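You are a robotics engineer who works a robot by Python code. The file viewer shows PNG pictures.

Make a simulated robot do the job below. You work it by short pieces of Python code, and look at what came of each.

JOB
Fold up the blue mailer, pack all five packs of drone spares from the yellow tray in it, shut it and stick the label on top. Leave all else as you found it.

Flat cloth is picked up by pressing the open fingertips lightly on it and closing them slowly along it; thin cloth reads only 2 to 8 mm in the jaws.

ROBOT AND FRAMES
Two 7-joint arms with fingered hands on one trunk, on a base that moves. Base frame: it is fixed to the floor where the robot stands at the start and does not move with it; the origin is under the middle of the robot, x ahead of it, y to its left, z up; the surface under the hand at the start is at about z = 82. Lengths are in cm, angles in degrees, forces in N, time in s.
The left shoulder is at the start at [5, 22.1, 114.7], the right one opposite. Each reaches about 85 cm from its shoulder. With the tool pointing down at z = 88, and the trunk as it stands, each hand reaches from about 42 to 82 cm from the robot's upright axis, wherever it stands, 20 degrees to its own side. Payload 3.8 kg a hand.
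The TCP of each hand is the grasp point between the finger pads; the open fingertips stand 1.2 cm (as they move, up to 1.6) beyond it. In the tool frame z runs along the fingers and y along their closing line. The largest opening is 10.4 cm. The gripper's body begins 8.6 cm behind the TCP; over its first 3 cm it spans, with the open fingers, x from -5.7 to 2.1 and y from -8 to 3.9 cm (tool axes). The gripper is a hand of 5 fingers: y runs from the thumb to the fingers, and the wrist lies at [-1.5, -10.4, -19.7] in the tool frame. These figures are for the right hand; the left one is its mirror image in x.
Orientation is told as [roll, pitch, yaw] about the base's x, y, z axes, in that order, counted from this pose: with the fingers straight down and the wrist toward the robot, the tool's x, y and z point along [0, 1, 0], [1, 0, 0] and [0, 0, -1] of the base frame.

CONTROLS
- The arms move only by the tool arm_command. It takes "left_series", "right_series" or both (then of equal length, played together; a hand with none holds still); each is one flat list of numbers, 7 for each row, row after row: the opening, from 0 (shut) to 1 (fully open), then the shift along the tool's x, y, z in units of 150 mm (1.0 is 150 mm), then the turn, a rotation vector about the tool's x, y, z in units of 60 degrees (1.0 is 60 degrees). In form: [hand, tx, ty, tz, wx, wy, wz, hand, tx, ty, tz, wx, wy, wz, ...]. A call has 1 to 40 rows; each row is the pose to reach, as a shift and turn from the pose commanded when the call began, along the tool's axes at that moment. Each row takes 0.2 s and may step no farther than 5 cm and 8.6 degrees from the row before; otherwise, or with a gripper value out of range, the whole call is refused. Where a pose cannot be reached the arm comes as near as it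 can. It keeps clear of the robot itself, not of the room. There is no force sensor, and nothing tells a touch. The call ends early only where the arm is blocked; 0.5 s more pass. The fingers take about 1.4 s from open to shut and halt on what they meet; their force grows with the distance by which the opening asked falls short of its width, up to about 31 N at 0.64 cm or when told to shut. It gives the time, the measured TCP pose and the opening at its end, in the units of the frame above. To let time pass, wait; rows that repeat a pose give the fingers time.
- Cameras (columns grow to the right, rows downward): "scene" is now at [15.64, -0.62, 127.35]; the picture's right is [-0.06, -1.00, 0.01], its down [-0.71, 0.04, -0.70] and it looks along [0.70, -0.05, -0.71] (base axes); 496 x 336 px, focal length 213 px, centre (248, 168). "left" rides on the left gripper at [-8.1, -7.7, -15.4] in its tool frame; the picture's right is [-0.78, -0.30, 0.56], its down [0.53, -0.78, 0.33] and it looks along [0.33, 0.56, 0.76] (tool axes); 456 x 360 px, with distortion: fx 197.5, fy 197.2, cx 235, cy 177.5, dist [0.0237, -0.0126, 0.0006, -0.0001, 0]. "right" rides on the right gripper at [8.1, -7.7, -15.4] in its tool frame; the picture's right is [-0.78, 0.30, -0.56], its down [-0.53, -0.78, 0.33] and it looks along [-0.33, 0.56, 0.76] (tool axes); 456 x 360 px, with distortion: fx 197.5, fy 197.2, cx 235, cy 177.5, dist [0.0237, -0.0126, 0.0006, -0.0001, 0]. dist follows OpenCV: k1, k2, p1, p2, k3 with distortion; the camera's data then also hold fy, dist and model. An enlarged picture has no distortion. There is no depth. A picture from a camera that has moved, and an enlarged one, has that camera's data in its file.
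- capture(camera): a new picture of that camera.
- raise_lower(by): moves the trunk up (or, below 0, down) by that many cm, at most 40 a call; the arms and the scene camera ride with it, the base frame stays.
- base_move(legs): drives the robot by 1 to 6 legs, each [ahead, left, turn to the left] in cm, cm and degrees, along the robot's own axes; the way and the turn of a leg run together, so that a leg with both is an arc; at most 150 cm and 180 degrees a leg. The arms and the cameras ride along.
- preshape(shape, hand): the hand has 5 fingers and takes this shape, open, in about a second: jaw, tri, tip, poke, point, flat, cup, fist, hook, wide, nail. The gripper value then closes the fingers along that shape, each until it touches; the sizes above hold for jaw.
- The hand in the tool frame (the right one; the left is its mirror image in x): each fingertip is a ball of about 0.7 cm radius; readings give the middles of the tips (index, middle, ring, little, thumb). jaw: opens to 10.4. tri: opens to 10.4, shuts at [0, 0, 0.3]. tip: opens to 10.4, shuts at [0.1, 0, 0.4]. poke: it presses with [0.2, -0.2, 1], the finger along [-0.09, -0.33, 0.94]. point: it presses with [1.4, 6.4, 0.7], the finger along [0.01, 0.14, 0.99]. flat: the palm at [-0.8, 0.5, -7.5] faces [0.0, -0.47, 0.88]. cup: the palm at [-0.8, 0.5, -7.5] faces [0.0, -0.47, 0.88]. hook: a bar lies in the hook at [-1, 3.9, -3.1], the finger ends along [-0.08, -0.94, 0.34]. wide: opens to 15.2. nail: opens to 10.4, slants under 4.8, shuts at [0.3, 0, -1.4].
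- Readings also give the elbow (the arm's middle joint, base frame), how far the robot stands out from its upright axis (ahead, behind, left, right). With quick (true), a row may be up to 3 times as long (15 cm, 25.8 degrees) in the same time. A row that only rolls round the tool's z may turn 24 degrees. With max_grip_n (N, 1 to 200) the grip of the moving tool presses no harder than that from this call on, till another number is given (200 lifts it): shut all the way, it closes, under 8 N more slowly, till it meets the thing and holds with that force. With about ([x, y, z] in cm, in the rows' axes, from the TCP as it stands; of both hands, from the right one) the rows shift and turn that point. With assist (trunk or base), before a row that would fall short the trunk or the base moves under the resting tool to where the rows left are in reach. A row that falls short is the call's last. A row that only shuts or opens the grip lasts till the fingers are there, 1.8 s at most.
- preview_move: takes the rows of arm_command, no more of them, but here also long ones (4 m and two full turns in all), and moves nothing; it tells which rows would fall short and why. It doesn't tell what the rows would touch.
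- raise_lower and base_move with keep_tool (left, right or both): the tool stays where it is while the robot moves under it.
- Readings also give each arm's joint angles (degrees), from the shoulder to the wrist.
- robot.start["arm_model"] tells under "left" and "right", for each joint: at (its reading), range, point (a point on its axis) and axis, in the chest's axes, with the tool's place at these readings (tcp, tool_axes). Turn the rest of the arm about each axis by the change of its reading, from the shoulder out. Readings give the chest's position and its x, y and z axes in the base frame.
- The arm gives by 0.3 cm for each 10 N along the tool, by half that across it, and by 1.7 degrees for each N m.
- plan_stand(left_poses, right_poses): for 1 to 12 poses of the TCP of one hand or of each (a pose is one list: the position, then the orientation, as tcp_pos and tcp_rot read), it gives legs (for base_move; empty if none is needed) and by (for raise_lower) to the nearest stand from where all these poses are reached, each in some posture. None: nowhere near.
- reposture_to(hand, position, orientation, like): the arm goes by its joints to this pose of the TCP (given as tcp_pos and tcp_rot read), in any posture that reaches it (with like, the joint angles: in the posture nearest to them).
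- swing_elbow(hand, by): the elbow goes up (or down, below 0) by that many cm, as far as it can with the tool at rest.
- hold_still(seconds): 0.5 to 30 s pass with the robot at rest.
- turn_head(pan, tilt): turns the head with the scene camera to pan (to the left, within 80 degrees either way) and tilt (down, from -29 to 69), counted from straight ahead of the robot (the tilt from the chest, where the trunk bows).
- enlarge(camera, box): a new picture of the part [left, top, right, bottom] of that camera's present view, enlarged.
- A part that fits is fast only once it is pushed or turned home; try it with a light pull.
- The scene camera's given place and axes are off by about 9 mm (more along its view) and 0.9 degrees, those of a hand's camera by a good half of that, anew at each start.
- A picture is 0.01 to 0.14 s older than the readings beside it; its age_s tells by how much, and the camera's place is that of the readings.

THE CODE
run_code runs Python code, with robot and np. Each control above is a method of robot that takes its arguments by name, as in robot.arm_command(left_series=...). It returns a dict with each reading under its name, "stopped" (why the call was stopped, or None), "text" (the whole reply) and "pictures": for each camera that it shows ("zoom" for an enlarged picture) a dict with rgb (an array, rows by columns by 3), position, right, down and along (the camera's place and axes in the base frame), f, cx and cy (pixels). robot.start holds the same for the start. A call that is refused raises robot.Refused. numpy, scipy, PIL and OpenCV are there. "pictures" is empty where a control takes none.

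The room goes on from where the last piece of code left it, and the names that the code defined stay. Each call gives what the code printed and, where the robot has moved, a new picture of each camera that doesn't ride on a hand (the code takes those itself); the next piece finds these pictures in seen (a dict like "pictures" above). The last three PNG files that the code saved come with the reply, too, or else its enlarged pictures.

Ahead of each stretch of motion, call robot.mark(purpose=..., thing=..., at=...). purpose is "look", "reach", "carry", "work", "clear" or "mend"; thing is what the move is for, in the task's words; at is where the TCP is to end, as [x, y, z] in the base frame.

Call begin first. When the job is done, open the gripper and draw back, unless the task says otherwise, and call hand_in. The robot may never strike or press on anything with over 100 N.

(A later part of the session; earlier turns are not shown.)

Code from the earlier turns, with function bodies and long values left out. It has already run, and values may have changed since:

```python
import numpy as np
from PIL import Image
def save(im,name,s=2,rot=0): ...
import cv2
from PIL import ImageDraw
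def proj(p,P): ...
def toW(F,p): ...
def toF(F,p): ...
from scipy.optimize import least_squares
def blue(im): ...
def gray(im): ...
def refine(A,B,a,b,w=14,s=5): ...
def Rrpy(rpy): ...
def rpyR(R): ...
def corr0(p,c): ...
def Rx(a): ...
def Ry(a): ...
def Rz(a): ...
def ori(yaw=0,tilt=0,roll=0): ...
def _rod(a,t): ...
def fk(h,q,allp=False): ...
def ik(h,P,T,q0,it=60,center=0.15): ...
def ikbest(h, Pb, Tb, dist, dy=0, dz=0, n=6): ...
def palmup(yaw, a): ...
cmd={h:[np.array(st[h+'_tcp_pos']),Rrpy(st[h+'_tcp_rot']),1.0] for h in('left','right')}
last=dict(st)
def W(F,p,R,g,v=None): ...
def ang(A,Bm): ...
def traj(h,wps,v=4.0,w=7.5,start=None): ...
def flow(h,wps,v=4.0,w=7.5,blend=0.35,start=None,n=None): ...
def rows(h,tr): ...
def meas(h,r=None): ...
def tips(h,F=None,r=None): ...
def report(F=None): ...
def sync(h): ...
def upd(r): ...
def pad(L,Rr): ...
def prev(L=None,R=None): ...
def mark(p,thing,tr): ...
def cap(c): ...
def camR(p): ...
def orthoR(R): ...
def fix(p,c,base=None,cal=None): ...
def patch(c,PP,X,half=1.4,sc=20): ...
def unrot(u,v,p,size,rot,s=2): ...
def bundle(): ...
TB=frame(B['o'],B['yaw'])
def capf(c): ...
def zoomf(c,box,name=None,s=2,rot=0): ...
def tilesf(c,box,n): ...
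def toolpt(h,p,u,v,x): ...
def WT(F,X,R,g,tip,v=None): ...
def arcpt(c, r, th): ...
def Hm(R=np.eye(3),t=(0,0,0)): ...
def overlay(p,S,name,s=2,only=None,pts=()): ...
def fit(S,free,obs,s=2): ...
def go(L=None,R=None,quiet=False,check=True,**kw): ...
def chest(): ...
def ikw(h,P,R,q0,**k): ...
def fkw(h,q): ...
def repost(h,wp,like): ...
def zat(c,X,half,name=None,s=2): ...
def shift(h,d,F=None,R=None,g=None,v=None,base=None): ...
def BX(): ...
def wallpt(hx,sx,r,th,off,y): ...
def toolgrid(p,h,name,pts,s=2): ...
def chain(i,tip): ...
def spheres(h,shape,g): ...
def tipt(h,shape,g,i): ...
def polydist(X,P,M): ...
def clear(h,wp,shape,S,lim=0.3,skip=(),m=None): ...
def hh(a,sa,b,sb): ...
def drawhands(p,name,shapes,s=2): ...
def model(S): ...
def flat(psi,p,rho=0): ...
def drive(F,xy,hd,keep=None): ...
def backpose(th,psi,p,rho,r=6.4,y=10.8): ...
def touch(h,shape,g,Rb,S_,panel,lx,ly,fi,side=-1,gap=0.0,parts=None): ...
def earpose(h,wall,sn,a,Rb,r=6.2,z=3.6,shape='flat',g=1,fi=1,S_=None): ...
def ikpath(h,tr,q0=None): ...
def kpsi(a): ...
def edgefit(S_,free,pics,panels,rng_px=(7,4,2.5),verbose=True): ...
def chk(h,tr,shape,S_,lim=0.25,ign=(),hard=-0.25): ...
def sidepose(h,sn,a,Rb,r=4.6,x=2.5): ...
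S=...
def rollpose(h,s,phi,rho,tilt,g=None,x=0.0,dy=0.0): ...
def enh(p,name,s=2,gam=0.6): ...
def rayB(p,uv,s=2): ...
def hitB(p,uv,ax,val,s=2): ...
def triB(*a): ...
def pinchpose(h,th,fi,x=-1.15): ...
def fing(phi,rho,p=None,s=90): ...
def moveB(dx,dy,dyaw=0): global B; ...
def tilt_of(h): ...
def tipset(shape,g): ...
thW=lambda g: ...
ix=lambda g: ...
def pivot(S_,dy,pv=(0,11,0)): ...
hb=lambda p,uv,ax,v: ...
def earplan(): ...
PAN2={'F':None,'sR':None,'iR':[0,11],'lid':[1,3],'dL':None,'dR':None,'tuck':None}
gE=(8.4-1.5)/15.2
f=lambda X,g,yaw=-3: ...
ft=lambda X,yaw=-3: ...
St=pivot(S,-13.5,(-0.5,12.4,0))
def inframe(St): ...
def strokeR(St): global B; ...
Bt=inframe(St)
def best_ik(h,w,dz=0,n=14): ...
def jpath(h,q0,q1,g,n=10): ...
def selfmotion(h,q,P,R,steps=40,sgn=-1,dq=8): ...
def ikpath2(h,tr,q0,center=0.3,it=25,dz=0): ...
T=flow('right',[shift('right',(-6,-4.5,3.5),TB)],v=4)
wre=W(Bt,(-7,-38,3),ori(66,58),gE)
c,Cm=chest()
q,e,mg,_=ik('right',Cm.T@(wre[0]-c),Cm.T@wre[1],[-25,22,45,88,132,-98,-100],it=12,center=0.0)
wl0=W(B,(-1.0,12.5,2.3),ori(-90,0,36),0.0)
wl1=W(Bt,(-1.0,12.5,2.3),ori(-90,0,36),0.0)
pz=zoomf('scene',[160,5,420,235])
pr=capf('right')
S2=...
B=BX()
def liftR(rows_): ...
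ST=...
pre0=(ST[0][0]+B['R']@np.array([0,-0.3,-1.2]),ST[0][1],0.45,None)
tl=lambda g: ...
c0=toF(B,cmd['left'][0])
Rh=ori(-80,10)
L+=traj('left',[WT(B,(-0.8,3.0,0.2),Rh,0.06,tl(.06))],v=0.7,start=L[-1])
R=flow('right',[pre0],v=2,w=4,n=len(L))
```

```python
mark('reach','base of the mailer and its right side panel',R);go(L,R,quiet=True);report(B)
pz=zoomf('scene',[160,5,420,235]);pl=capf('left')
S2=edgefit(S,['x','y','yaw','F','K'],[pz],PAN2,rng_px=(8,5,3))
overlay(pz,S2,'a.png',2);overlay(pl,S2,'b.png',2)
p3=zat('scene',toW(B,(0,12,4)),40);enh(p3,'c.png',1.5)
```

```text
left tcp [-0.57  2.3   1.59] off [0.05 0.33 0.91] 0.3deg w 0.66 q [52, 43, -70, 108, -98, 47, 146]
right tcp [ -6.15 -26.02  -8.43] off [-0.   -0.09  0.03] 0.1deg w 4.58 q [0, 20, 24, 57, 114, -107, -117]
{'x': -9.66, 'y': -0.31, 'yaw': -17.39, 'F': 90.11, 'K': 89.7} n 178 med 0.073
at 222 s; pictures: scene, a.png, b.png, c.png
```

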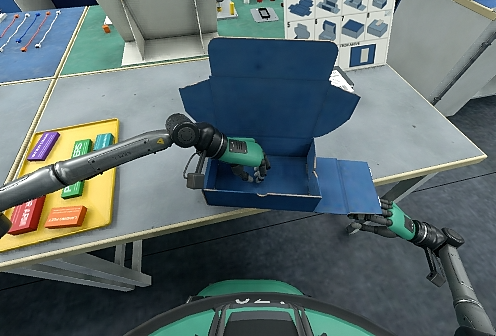

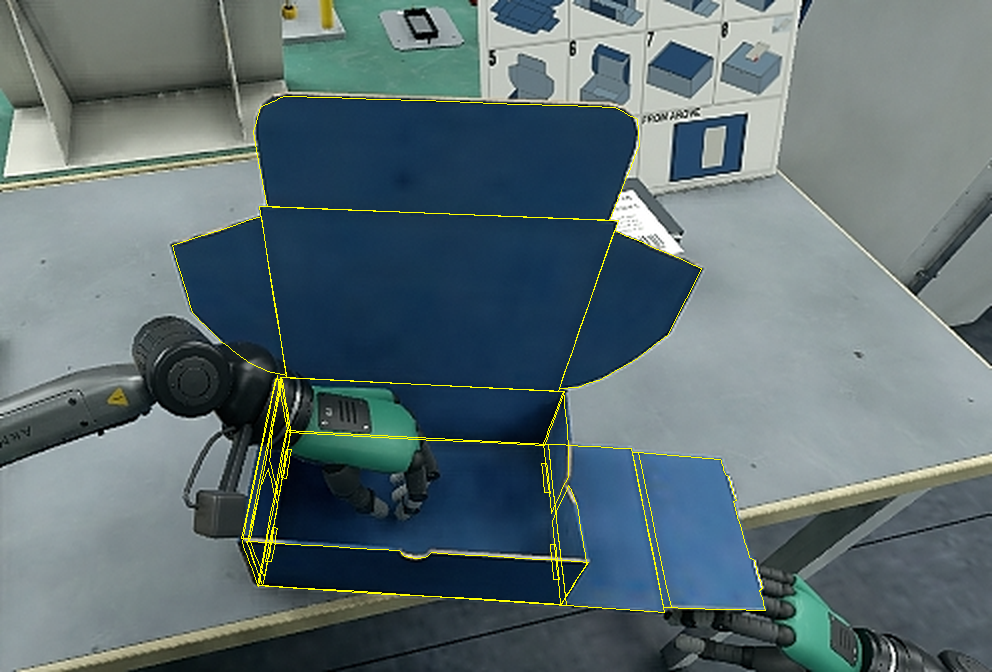

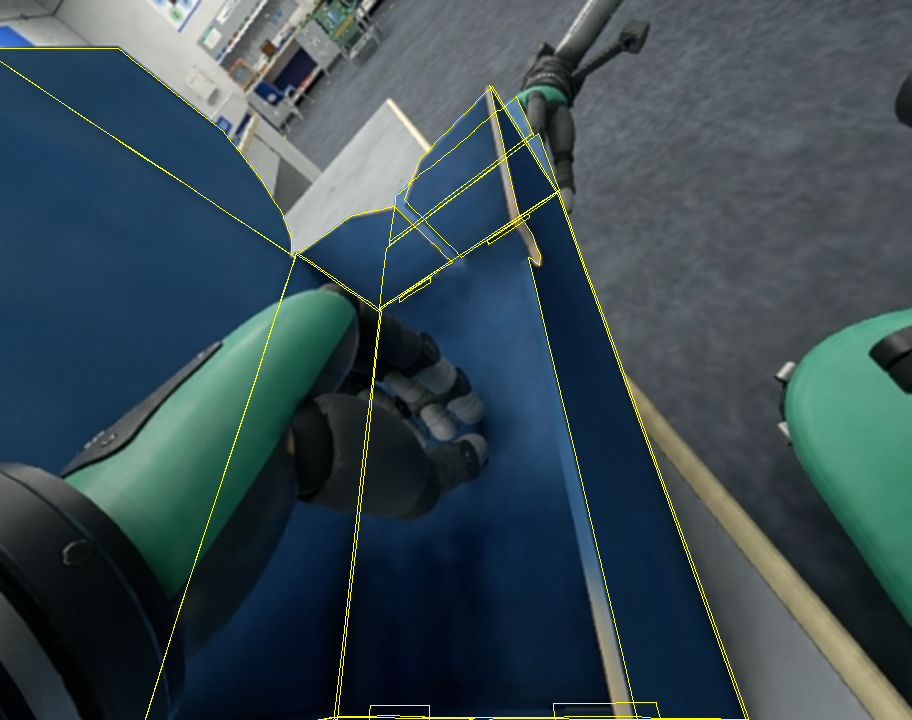

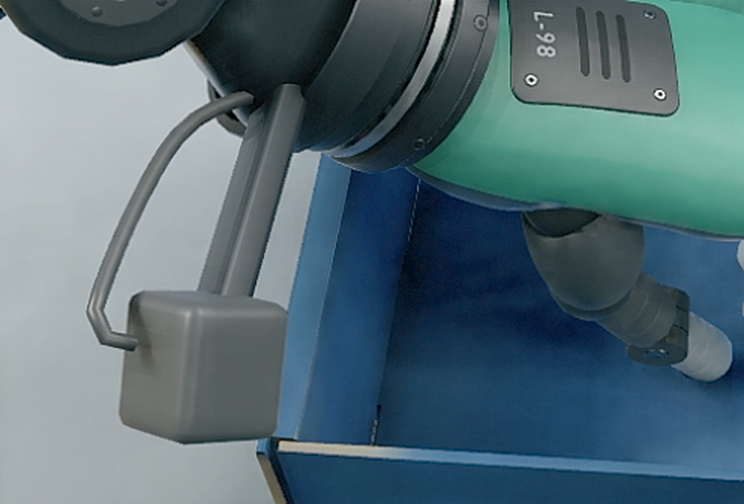

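```python
RPr=[rollpose('right',90,22,5.1,57,0.63,x=1.0),rollpose('right',90,38,5.0,56,0.66,x=1.0)]
for phi,rho,tz in((52,5.0,5.0),(66,5.1,5.4),(80,5.25,5.5),(93,5.4,5.5),(106,5.55,5.4),(120,5.7,5.1)):
    RPr.append(pinchpose('right',(13.6,tz),fing(phi,rho),x=0.0))
for w in RPr: print(toF(B,w[0]+tipset('jaw',w[2])[[1,4]]@w[1].T).round(1).tolist(),round(w[2],2),hh(cmd['left'],'jaw',w,'jaw'),[c for c in clear('right',w,'jaw',{**S,'sR':90,'pR':45,'iR':45},1.0) if not c[2].startswith(('iR','pR','sR'))][:2])
T=flow('right',ST+RPr,v=1.5,w=4,blend=0.15);print(len(T))
prev(None,T)
```

```text
[[1.0, -11.5, 13.6], [-0.1, -16.0, 7.0]] 0.63 (11.2, 'palm', 'indexT') []
[[1.0, -10.1, 13.0], [-0.1, -14.9, 6.2]] 0.66 (9.7, 'palm', 'indexT') []
[[1.1, -9.0, 12.2], [0.0, -13.6, 5.0]] 0.68 (8.4, 'palm', 'indexT') [(0.4, 'thumbT', 'eFR-'), (0.5, 'thumbT', 'eKR-')]
[[1.1, -8.1, 11.3], [0.0, -13.6, 5.4]] 0.63 (7.3, 'palm', 'indexT') [(0.4, 'thumbT', 'eFR-'), (0.4, 'thumbT', 'eKR-')]
[[1.1, -7.3, 10.2], [0.0, -13.6, 5.5]] 0.61 (6.2, 'middle0', 'middleT') [(0.4, 'thumbT', 'eFR-'), (0.5, 'thumbT', 'eKR-')]
[[1.1, -6.9, 8.9], [0.0, -13.6, 5.5]] 0.58 (5.4, 'middle0', 'middleT') [(0.4, 'thumbT', 'eFR-'), (0.4, 'thumbT', 'eKR-')]
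[[1.1, -6.7, 7.6], [-0.0, -13.6, 5.4]] 0.55 (4.5, 'middle0', 'middle2') [(0.4, 'thumbT', 'eFR-'), (0.5, 'thumbT', 'eKR-')]
[[1.1, -6.9, 6.1], [-0.0, -13.6, 5.1]] 0.51 (3.8, 'middle0', 'middle2') [(0.4, 'thumbT', 'eFR-'), (0.5, 'thumbT', 'eKR-')]
35
PREVIEW 35 rows: every row is in reach
right fingertips at the last pose, as now bent (base frame): [[45.2, -24.0, 88.2], [46.6, -24.9, 88.2], [48.0, -25.7, 88.5], [49.2, -26.7, 89.8], [42.2, -29.2, 87.2]]
at 222 s; pictures: scene
```

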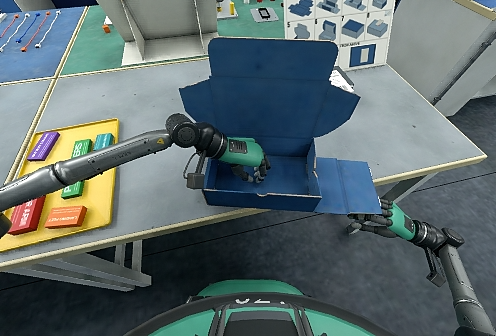

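```python
mark('work','right side wall of the mailer',T);go(None,T,quiet=True);report(B);print(tips('right',B).round(2))
pz=zoomf('scene',[160,5,420,235]);pl=capf('left')
Sx={**S,'sR':90,'pR':60,'iR':60}
PAN4={'F':None,'lid':[1,3],'dL':None,'dR':None,'tuck':None}
S2=edgefit(Sx,['x','y','yaw','F','K'],[pz],PAN4,rng_px=(8,5,3))
overlay(pz,S2,'a.png',2)
p4=zat('right',toW(B,(-8.0,-12.4,7.8)),38);enh(p4,'b.png')
p3=zat('scene',toW(B,(-8,-11,6)),30);enh(p3,'c.png')
```

```text
left tcp [-0.64  1.95  1.7 ] off [-0.02 -0.03  1.02] 0.4deg w 0.93 q [52, 43, -70, 108, -98, 47, 146]
right tcp [  0.   -10.51   6.09] off [ 0.   -0.27  0.14] 0.2deg w 4.7 q [16, 34, -11, 114, 78, -88, -54]
[[ -0.63  -7.5    6.29]
 [  1.1   -7.34   6.29]
 [  2.68  -7.94   6.58]
 [  4.26  -7.89   7.79]
 [  0.07 -13.49   5.34]]
{'x': -9.64, 'y': -0.26, 'yaw': -17.47, 'F': 90.14, 'K': 89.66} n 148 med 0.056
at 229 s; pictures: scene, a.png, b.png, c.png
```

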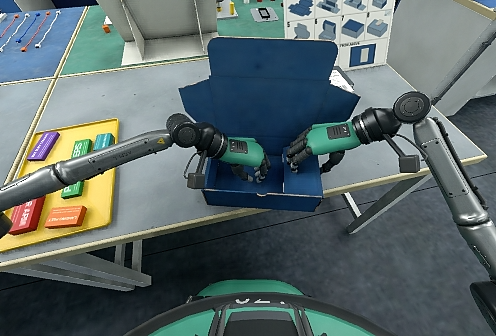

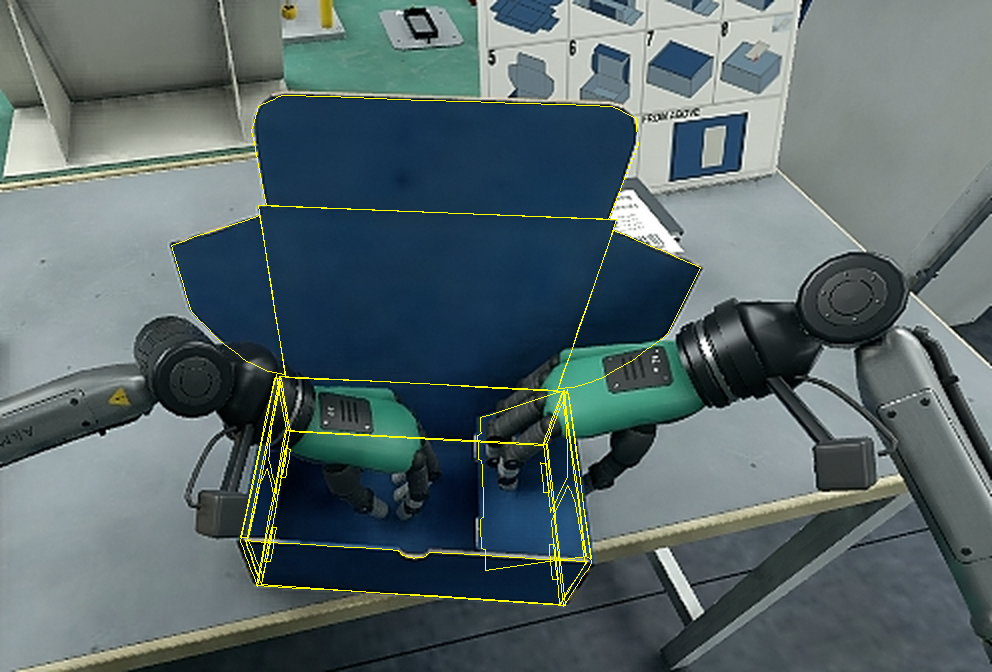

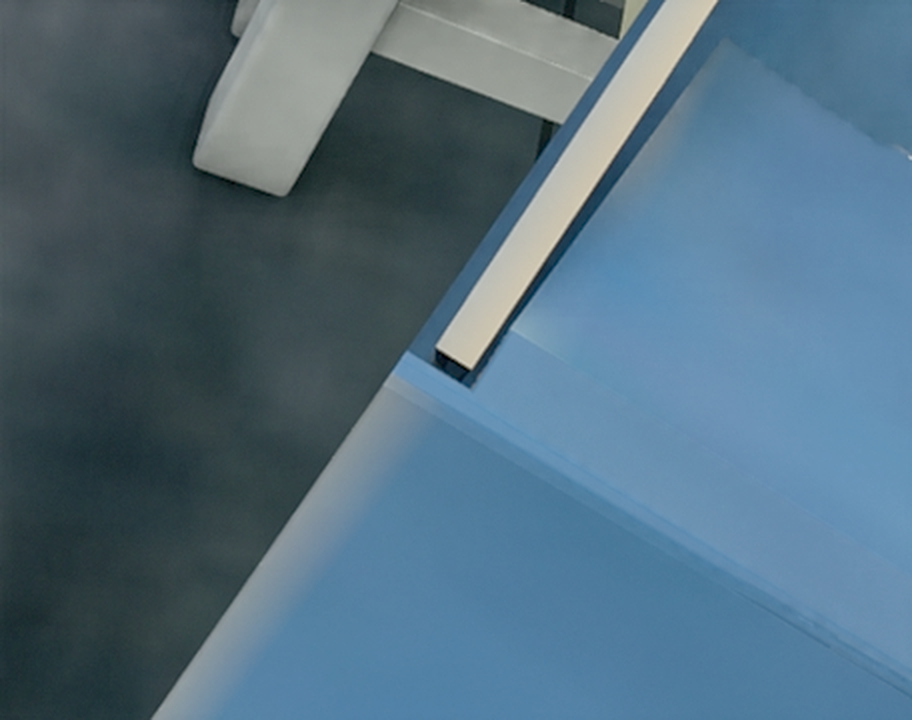

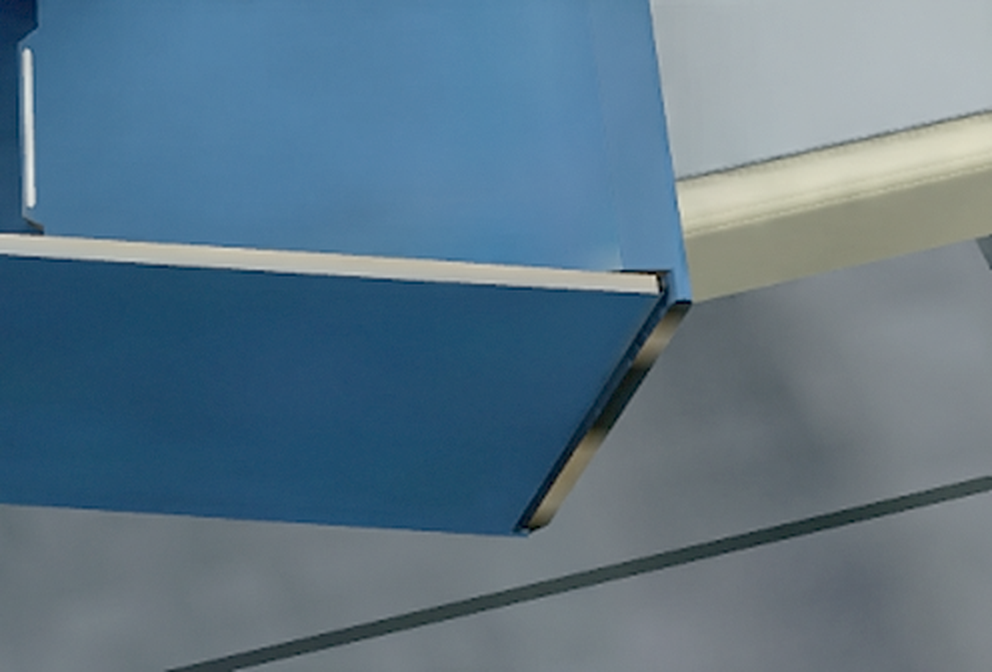

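```python
S.update(S2);B=BX()
RP3=[pinchpose('right',(13.55,tz),fing(phi,rho,90),x=0.0) for phi,rho,tz in((135,5.5,4.5),(150,5.3,3.8),(164,5.2,3.3))]
RP3.append(W(B,(0,-12.3,3.2),ori(90,0),0.0))
T=flow('right',RP3,v=0.45,w=3,blend=0.15);T+=[T[-1]]*2;print(len(T),[round(w[2],2) for w in T])
mark('work','right inner wall of the mailer',T);go(None,T,quiet=True);report(B);print(tips('right',B).round(2))
p4=zat('right',toW(B,(-8.0,-12.4,7.8)),38);enh(p4,'a.png')
p3=zat('scene',toW(B,(-4,-11,4)),35);enh(p3,'b.png')
p1=zat('left',toW(B,(0,-12,2.5)),55);enh(p1,'c.png')
```

```text
12 [0.5, 0.47, 0.43, 0.38, 0.33, 0.27, 0.19, 0.11, 0.03, 0.0, 0.0, 0.0]
left tcp [-0.53  1.98  1.61] off [0.12 0.11 0.93] 0.3deg w 0.64 q [52, 43, -70, 108, -98, 47, 146]
right tcp [ 1.000e-02 -1.206e+01  3.570e+00] off [0.01 0.24 0.37] 0.3deg w 2.56 q [17, 36, -16, 114, 71, -89, -52]
[[ -0.53 -10.2    3.28]
 [  1.14 -10.03   3.27]
 [  2.78 -10.18   3.61]
 [  4.4  -10.16   4.82]
 [ -0.09 -13.54   3.31]]
at 232 s; pictures: scene, a.png, b.png, c.png
```

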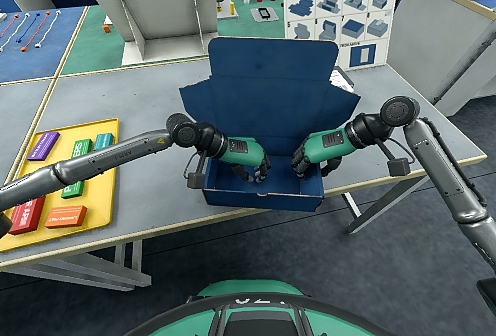

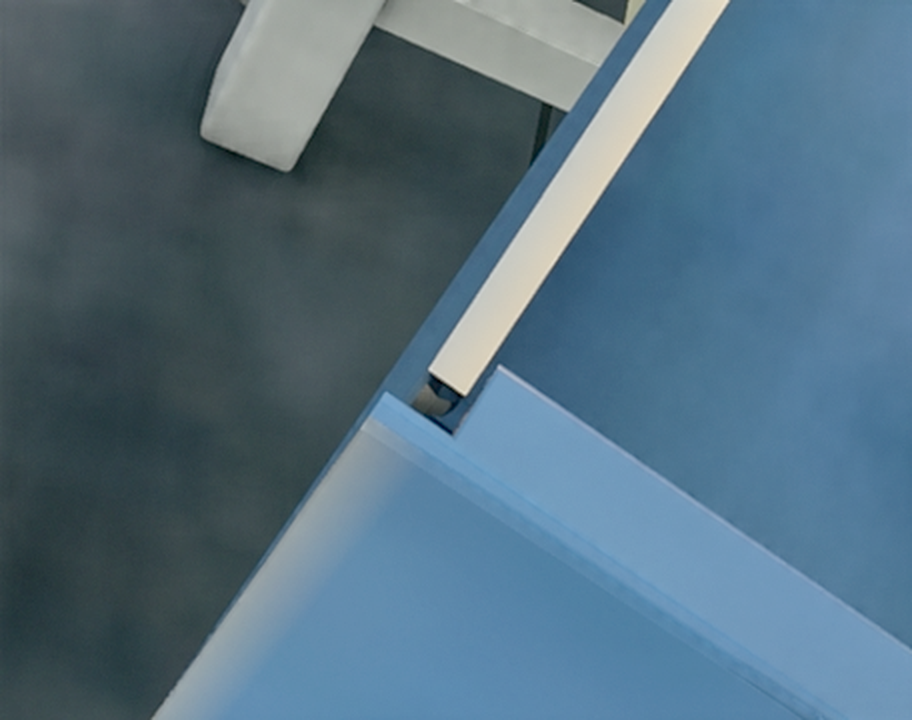

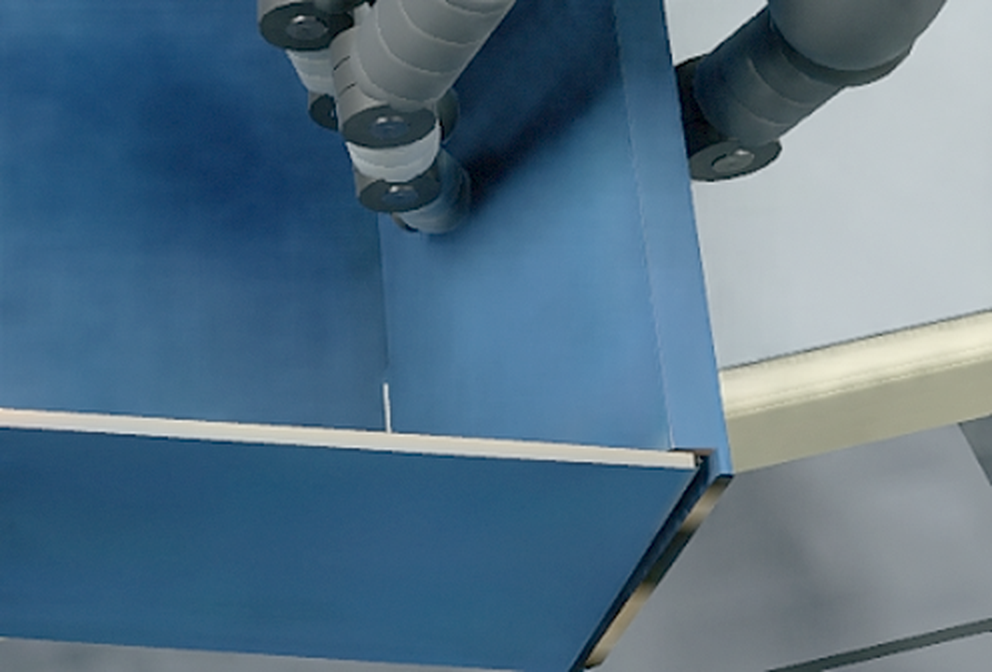

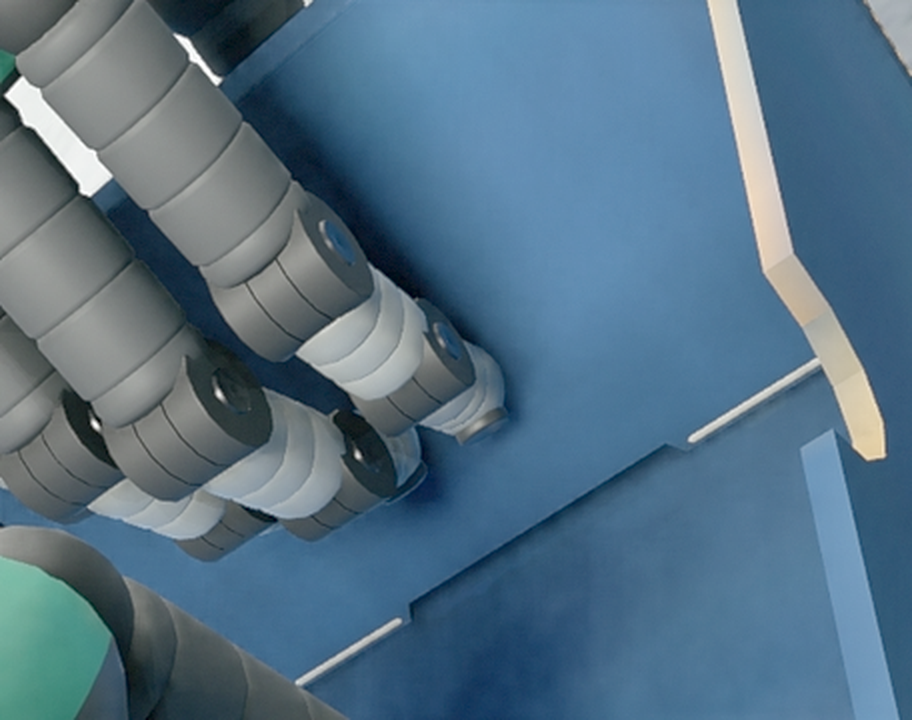

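```python
T=traj('right',[shift('right',(0,0.1,0.8),B,g=0.0)],v=0.27);T+=[T[-1]]*2
mark('work','right inner wall of the mailer',T);go(None,T,quiet=True);report(B);print(tips('right',B).round(2))
p3=zat('scene',toW(B,(-4,-11,4)),35);enh(p3,'b.png')
p1=zat('left',toW(B,(0,-12,2.5)),55);enh(p1,'c.png')
```

```text
left tcp [-0.63  1.9   1.63] off [0.01 0.03 0.95] 0.3deg w 0.7 q [52, 43, -70, 108, -98, 47, 146]
right tcp [  0.12 -12.42   3.64] off [ 0.12 -0.22 -0.36] 0.3deg w 1.5 q [18, 36, -16, 114, 71, -89, -52]
[[ -0.53 -11.24   3.28]
 [  1.29 -11.13   3.38]
 [  2.85 -10.99   3.83]
 [  4.38 -11.14   4.84]
 [  0.   -13.51   3.43]]
at 234 s; pictures: scene, b.png, c.png
```

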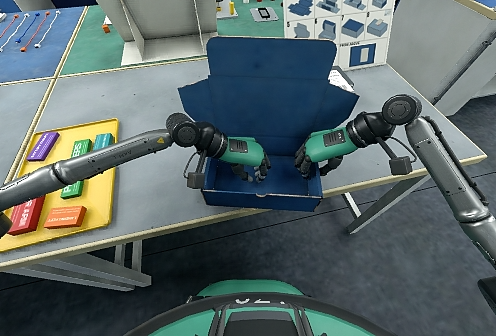

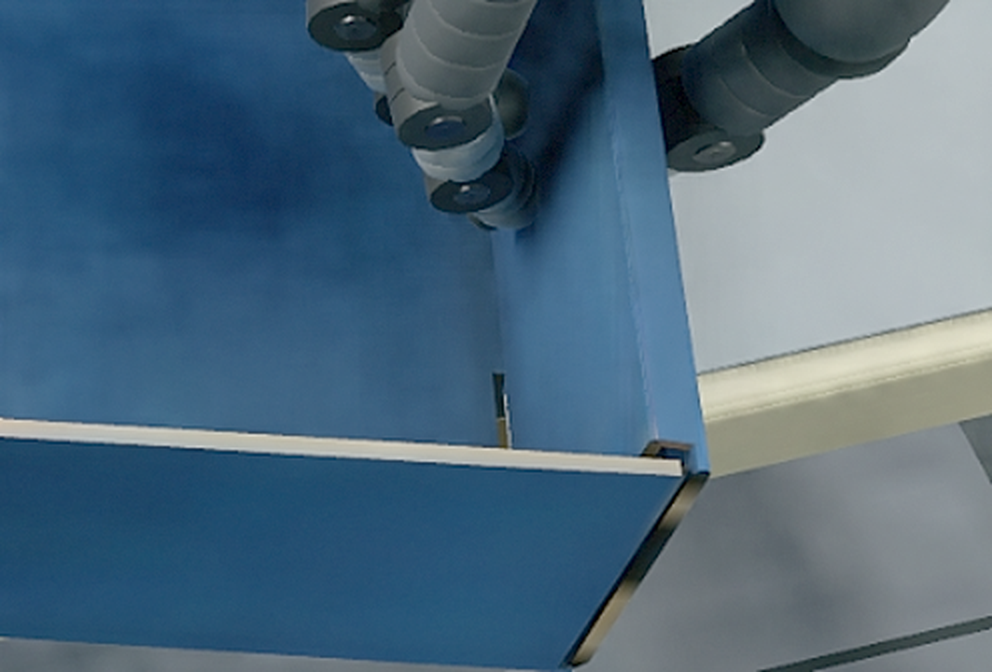

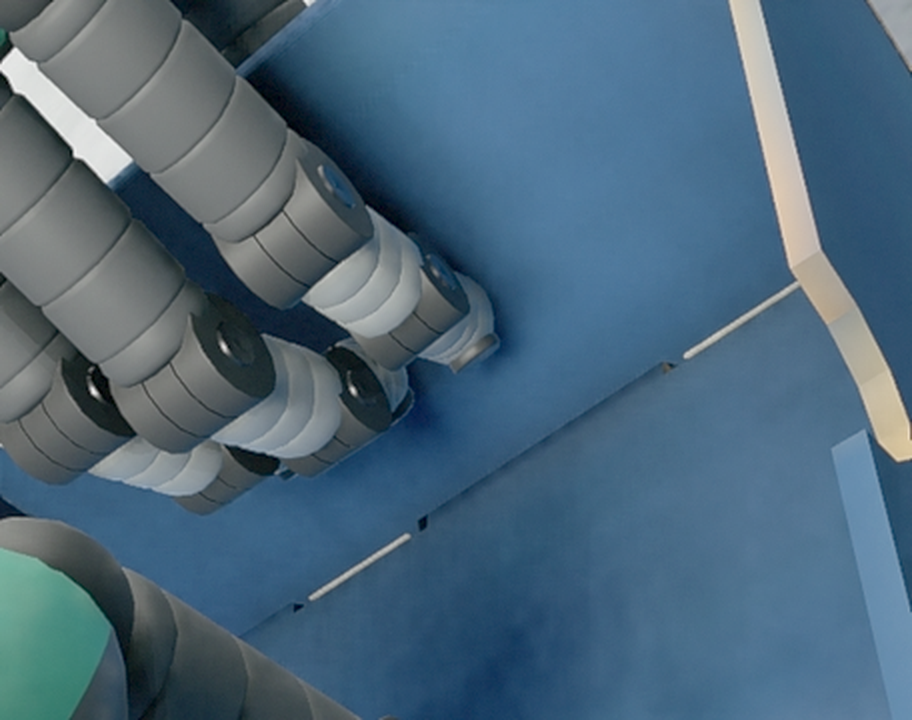

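```python
w=shift('right',(0,-0.1,-1.1),B,g=0.0)
T=traj('right',[w],v=0.4);T+=[(w[0],w[1],0.26)]*2
mark('work','right inner wall of the mailer',T);go(None,T,quiet=True);report(B);print(tips('right',B).round(2))
p3=zat('scene',toW(B,(-4,-11,4)),35);enh(p3,'b.png')
p1=zat('left',toW(B,(0,-12,2.5)),55);enh(p1,'c.png')
```

```text
left tcp [-0.66  2.01  1.58] off [-0.01  0.14  0.9 ] 0.3deg w 0.8 q [52, 43, -70, 108, -98, 47, 146]
right tcp [  0.07 -12.26   2.92] off [0.07 0.04 0.02] 0.3deg w 2.71 q [17, 36, -16, 113, 71, -88, -53]
[[-6.300e-01 -1.017e+01  2.450e+00]
 [ 1.130e+00 -1.026e+01  2.630e+00]
 [ 2.770e+00 -1.010e+01  2.900e+00]
 [ 4.200e+00 -9.960e+00  4.130e+00]
 [-1.000e-02 -1.440e+01  2.630e+00]]
at 236 s; pictures: scene, b.png, c.png
```

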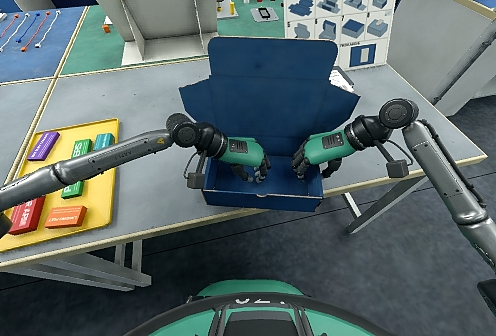

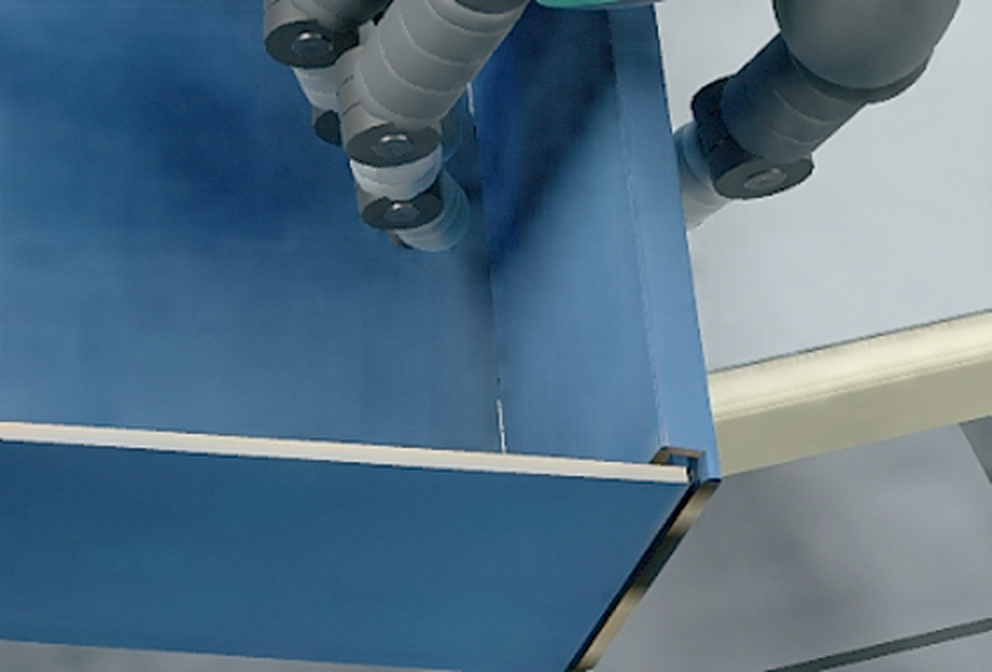

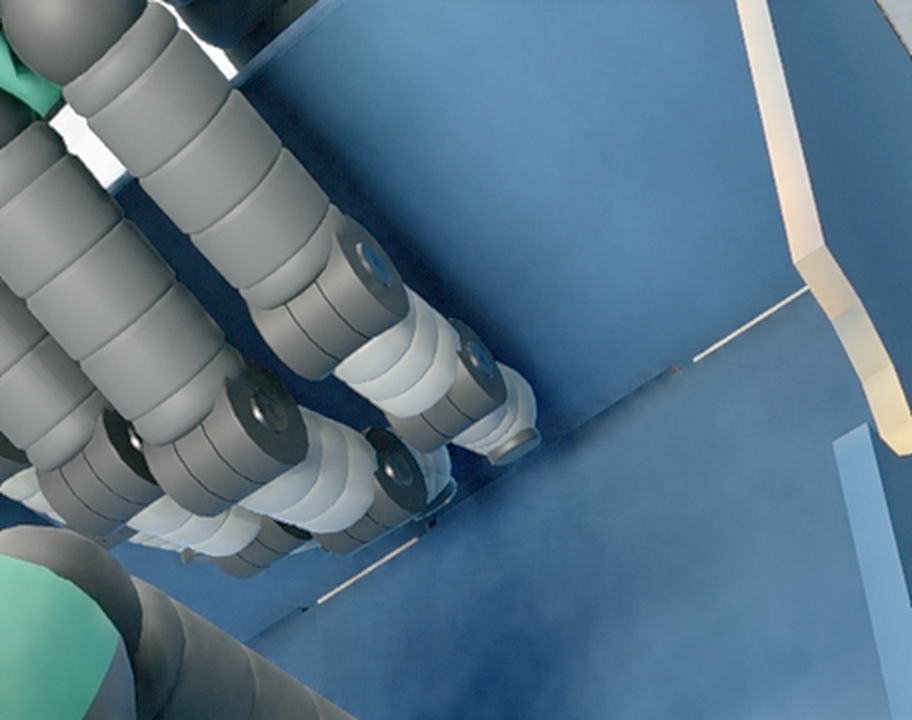

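```python
S.update(sR=90,pR=90,iR=90,eFR=90,eKR=90)
PK={'red':dict(x=-4.45,y=55.35,yaw=2,l=13.0,w=4.4,h=2.55),'green':dict(x=5.1,y=46.55,yaw=0,l=18.3,w=3.8,h=1.7),'teal':dict(x=12.25,y=41,yaw=0,l=6,w=3.9,h=1.9),
    'orange':dict(x=-9.6,y=46.3,yaw=83,l=6.8,w=4.4,h=2.15),'purple':dict(x=14,y=56.5,yaw=-10,l=9.7,w=3.9,h=2.2)}
ZF=0.25
def corners(k,z0=None):
    z0=k.get('z0',ZF) if z0 is None else z0
    c=np.array([[1,1],[1,-1],[-1,-1],[-1,1]])*[k['l']/2,k['w']/2];P=np.c_[c,np.zeros(4)]@Rz(k['yaw']).T+[k['x'],k['y'],0]
    return P+[0,0,k['h']],P+[0,0,z0]
def pkover(p,name,s=2,P=None):
    I=Image.fromarray(p['rgb']);I=I.resize((int(I.width*s),int(I.height*s)),Image.LANCZOS);D=ImageDraw.Draw(I)
    for n,k in (P or PK).items():
        t,b=corners(k)
        for a_,b_ in [(t[i],t[(i+1)%4]) for i in range(4)]+[(t[i],b[i]) for i in range(4)]+[(b[i],b[(i+1)%4]) for i in range(4)]:
            Q=toW(TB,np.linspace(a_,b_,6))
            if ((Q-p['position'])@p['along']).min()>1: D.line([tuple(x) for x in proj(p,Q)*s],fill=(255,255,255),width=1)
    I.save(name)
ps=zoomf('scene',[0,105,190,255]);pkover(ps,'a.png',2.2);save(ps['rgb'],'b.png',2.2)
```

```text
at 236 s; pictures: a.png, b.png
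```

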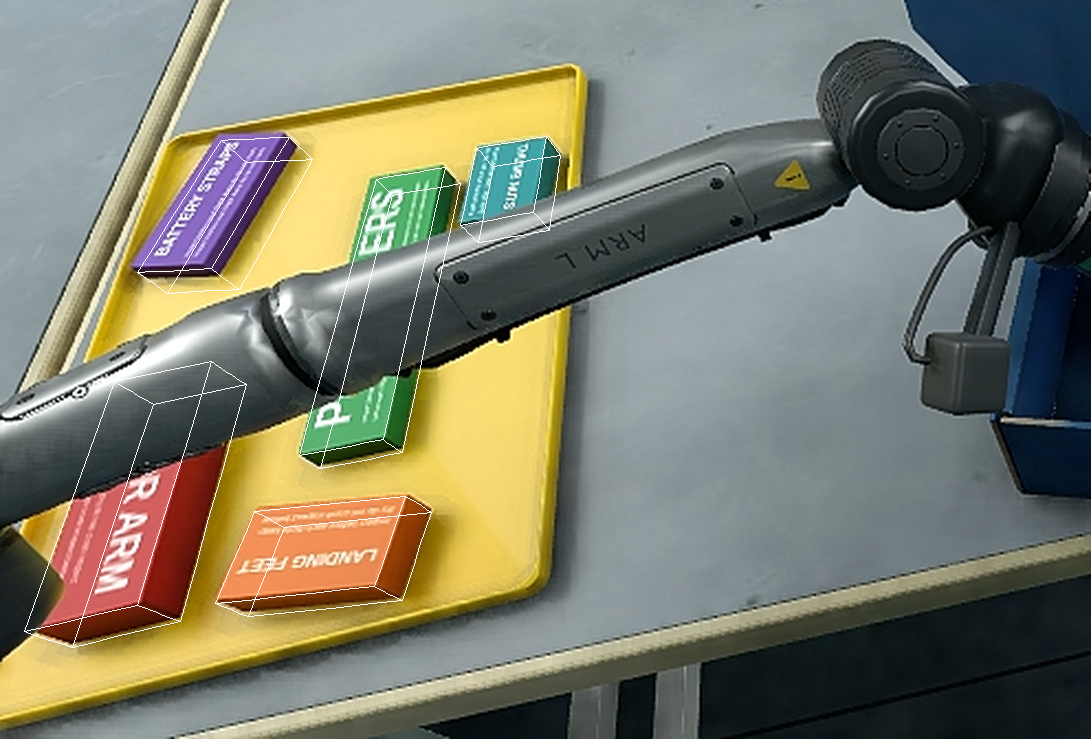

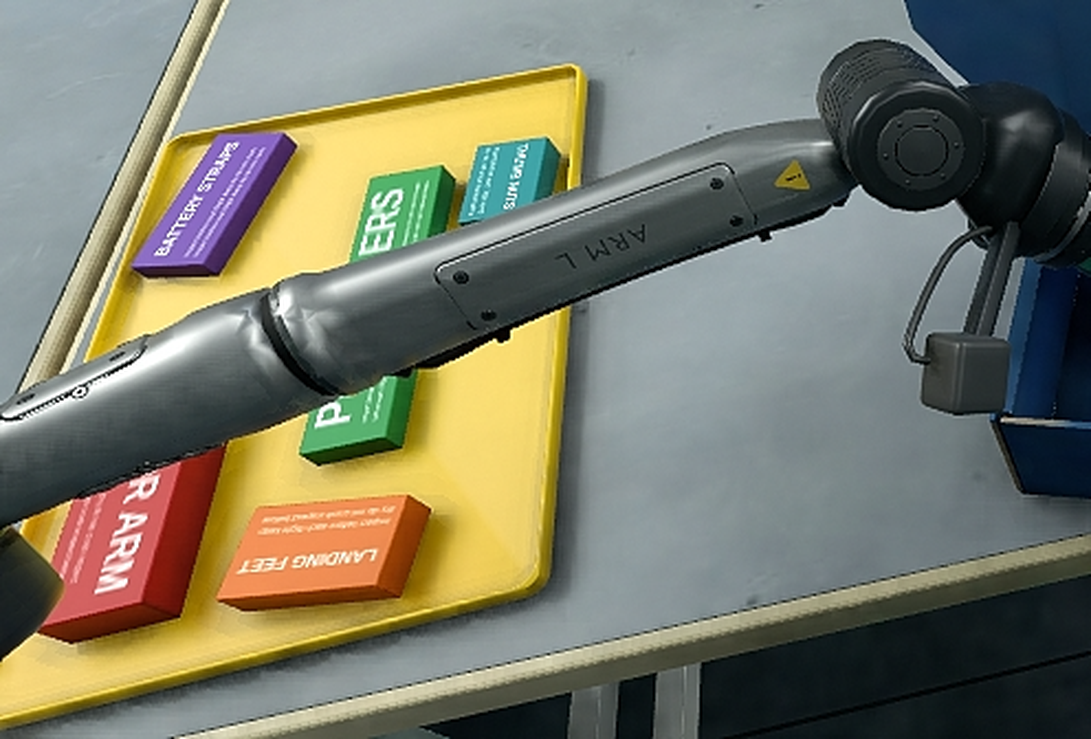

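```python
St={**S,'x':-5.0,'y':1.5,'yaw':-9.5};Bt=inframe(St)
c0=toF(B,cmd['left'][0])
hov=W(TB,(-9.8,46.3,10.5),ori(-97,0),0.85)
L=flow('left',[W(B,(c0[0]-0.3,c0[1]+0.5,11.5),ori(-80,10),0.1),W(B,(-3,14,13),ori(-80,6),0.35),W(TB,(-9.8,40,12.5),ori(-95,0),0.8),hov],v=4,w=7,blend=0.35)
chk('left',L[1:],'jaw',S,1.0,hard=-0.1)
wr=W(B,(0.05,-12.35,2.9),ori(90,0),0.0)
R=[wr[:3]]*4+flow('right',[W(Bt,(0.05,-12.35,2.85),ori(90,0),0.0)],v=1.0,w=2,start=wr[:3])
print(len(L),len(R),[toF(B,w[0]).round().tolist() for w in L[:7]])
mark('carry','mailer, back onto the table',R);go(L,R,quiet=True);report(Bt)
pz=zoomf('scene',[160,0,420,225]);pl=capf('left')
for dy in(0,-4): S2=edgefit(pivot(St,dy,(0,-12,0)),['x','y','yaw','F','K'],[pz],PAN4,rng_px=(12,8,5,3))
overlay(pz,S2,'a.png',2);pkover(pl,'b.png',2.3)
```

```text
left 15 rows; close: []
16 12 [[-1.0, 2.0, 2.0], [-1.0, 2.0, 5.0], [-1.0, 2.0, 9.0], [-1.0, 5.0, 12.0], [-2.0, 8.0, 12.0], [-3.0, 12.0, 13.0], [-4.0, 16.0, 13.0]]
left tcp [-12.29  43.57  10.48] off [-0.16  0.18 -0.02] 0.3deg w 8.85 q [51, 109, -68, 109, -43, 68, 81]
right tcp [-1.000e-02 -1.231e+01  3.030e+00] off [-0.06  0.04  0.18] 0.2deg w 0.33 q [32, 28, -25, 96, 71, -92, -62]
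{'x': -3.39, 'y': 1.14, 'yaw': -17.86, 'F': 88.98, 'K': 89.18} n 148 med 0.067
{'x': -3.39, 'y': 1.15, 'yaw': -17.85, 'F': 88.98, 'K': 89.17} n 148 med 0.067
at 240 s; pictures: scene, a.png, b.png
```

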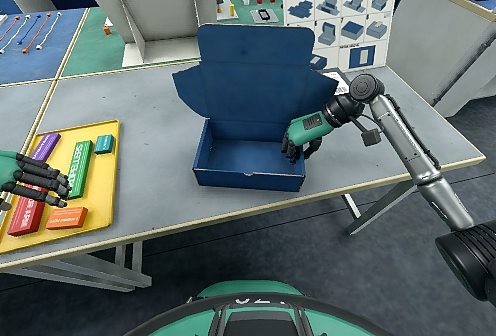

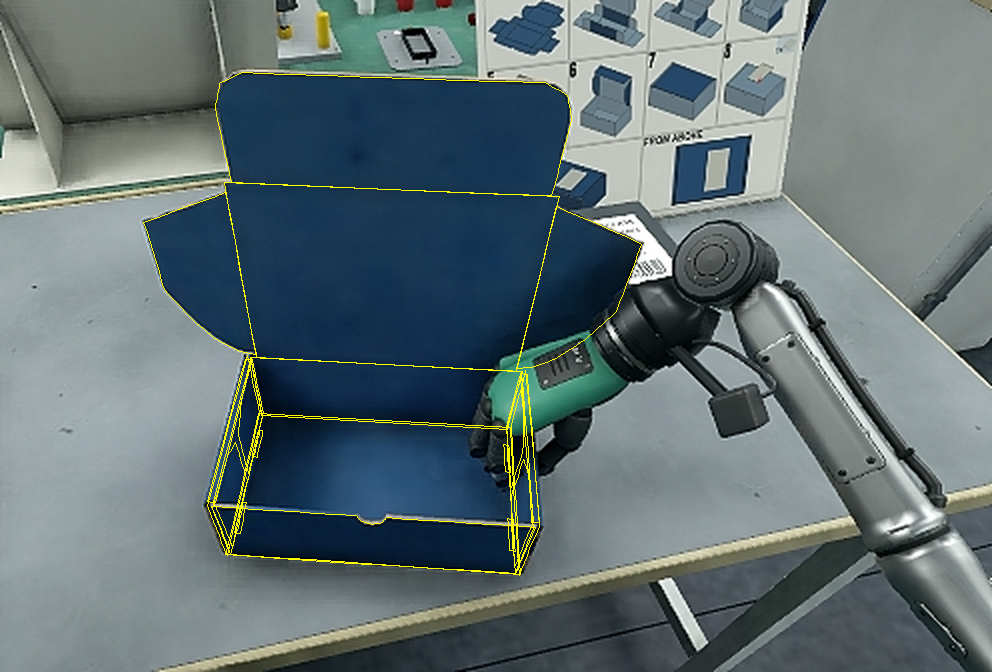

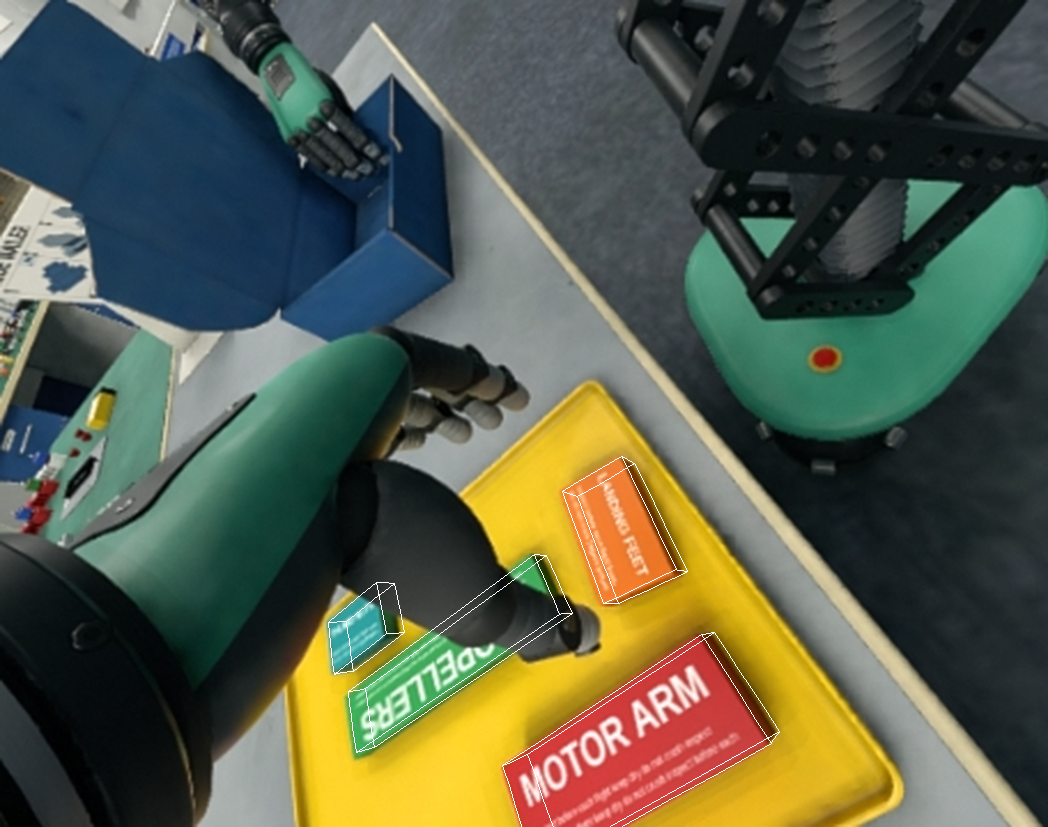

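```python
S.update(S2);B=BX()
def pkfit(k,pics,free=('x','y','yaw','l','w','h'),rngs=(8,5,3)):
    k=dict(k);G=[cv2.GaussianBlur(np.log(p['rgb'].astype(np.float32)+25),(0,0),0.9) for p in pics]
    def samp(k,p):
        t,b=corners(k);cam=toF(TB,p['position']);E=[];c=t.mean(0);vis=[]
        for i in range(4):
            m=(t[i]+t[(i+1)%4])/2;vis.append((cam-m)[:2]@(m-c)[:2]>0)
        return t,b,vis
    V=[samp(k,p)[2] for p in pics]
    def pts(k,vis):
        t,b=corners(k);A=[];T=[]
        for i in range(4):
            for a_,b_ in [(t[i],t[(i+1)%4])]+([(b[i],b[(i+1)%4])] if vis[i] else []):
                for u in np.linspace(.12,.88,7):A.append(a_+(b_-a_)*u);T.append((b_-a_)/np.linalg.norm(b_-a_))
        return toW(TB,np.array(A)),np.array(T)@TB['R'].T
    for R_ in rngs:
        tg=[]
        for p,im,vis in zip(pics,G,V):
            A,T=pts(k,vis);uv=proj(p,A);t=proj(p,A+0.1*T)-uv;t/=np.linalg.norm(t,axis=1)[:,None]+1e-9;nr=np.c_[-t[:,1],t[:,0]];H,Wd=im.shape[:2]
            ok=(uv[:,0]>9)&(uv[:,0]<Wd-9)&(uv[:,1]>9)&(uv[:,1]<H-9)
            s_=np.arange(-R_,R_+.01,.5);Q=(uv[:,None]+nr[:,None]*s_[None,:,None]-0.5).astype(np.float32)
            f=lambda d:cv2.remap(im,Q[...,0]+np.float32(d)*nr[:,None,0].astype(np.float32),Q[...,1]+np.float32(d)*nr[:,None,1].astype(np.float32),cv2.INTER_LINEAR)
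            gm=np.linalg.norm(f(1)-f(-1),axis=-1);j=(gm*np.exp(-(s_/R_)**2)).argmax(1);ok&=gm.max(1)>0.12
            tg.append((p,vis,np.where(ok)[0],uv+nr*s_[j][:,None],nr,np.linalg.norm(A-p['position'],axis=1)/p['f']))
        x0=np.array([k[n] for n in free],float);sc=np.array([8. if n=='yaw' else 1. for n in free])
        def r_(x):
            kk={**k,**dict(zip(free,x))};return np.concatenate([(((proj(p,pts(kk,vis)[0])-q)*nr).sum(1)*w)[i] for p,vis,i,q,nr,w in tg]+[(x-x0)/sc*0.15])
        q=least_squares(r_,x0,loss='cauchy',f_scale=0.08,x_scale=sc);k.update({n:round(float(v),2) for n,v in zip(free,q.x)})
    return k
ps=zoomf('scene',[0,110,190,250])
for n in('orange','green','teal','red'):
    pl=zat('left',toW(TB,(PK[n]['x'],PK[n]['y'],1)),85)
    PK[n]=pkfit(PK[n],[ps,pl]);print(n,PK[n])
PK['purple']=pkfit({**PK['purple'],'h':1.5,'x':14.6,'y':57.1},[ps]);print(PK['purple'])
pkover(ps,'a.png',2.2);pkover(capf('left'),'b.png',2.3)
```

```text
orange {'x': -9.37, 'y': 46.33, 'yaw': 82.19, 'l': 6.92, 'w': 4.47, 'h': 2.08}
green {'x': 5.4, 'y': 46.71, 'yaw': 0.81, 'l': 18.47, 'w': 3.87, 'h': 1.63}
teal {'x': 12.44, 'y': 41.04, 'yaw': -2.71, 'l': 5.9, 'w': 3.92, 'h': 1.91}
red {'x': -4.27, 'y': 55.42, 'yaw': 2.35, 'l': 13.01, 'w': 4.46, 'h': 2.43}
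{'x': 15.81, 'y': 57.07, 'yaw': -10.85, 'l': 10.26, 'w': 4.36, 'h': 0.97}
at 240 s; pictures: a.png, b.png
```

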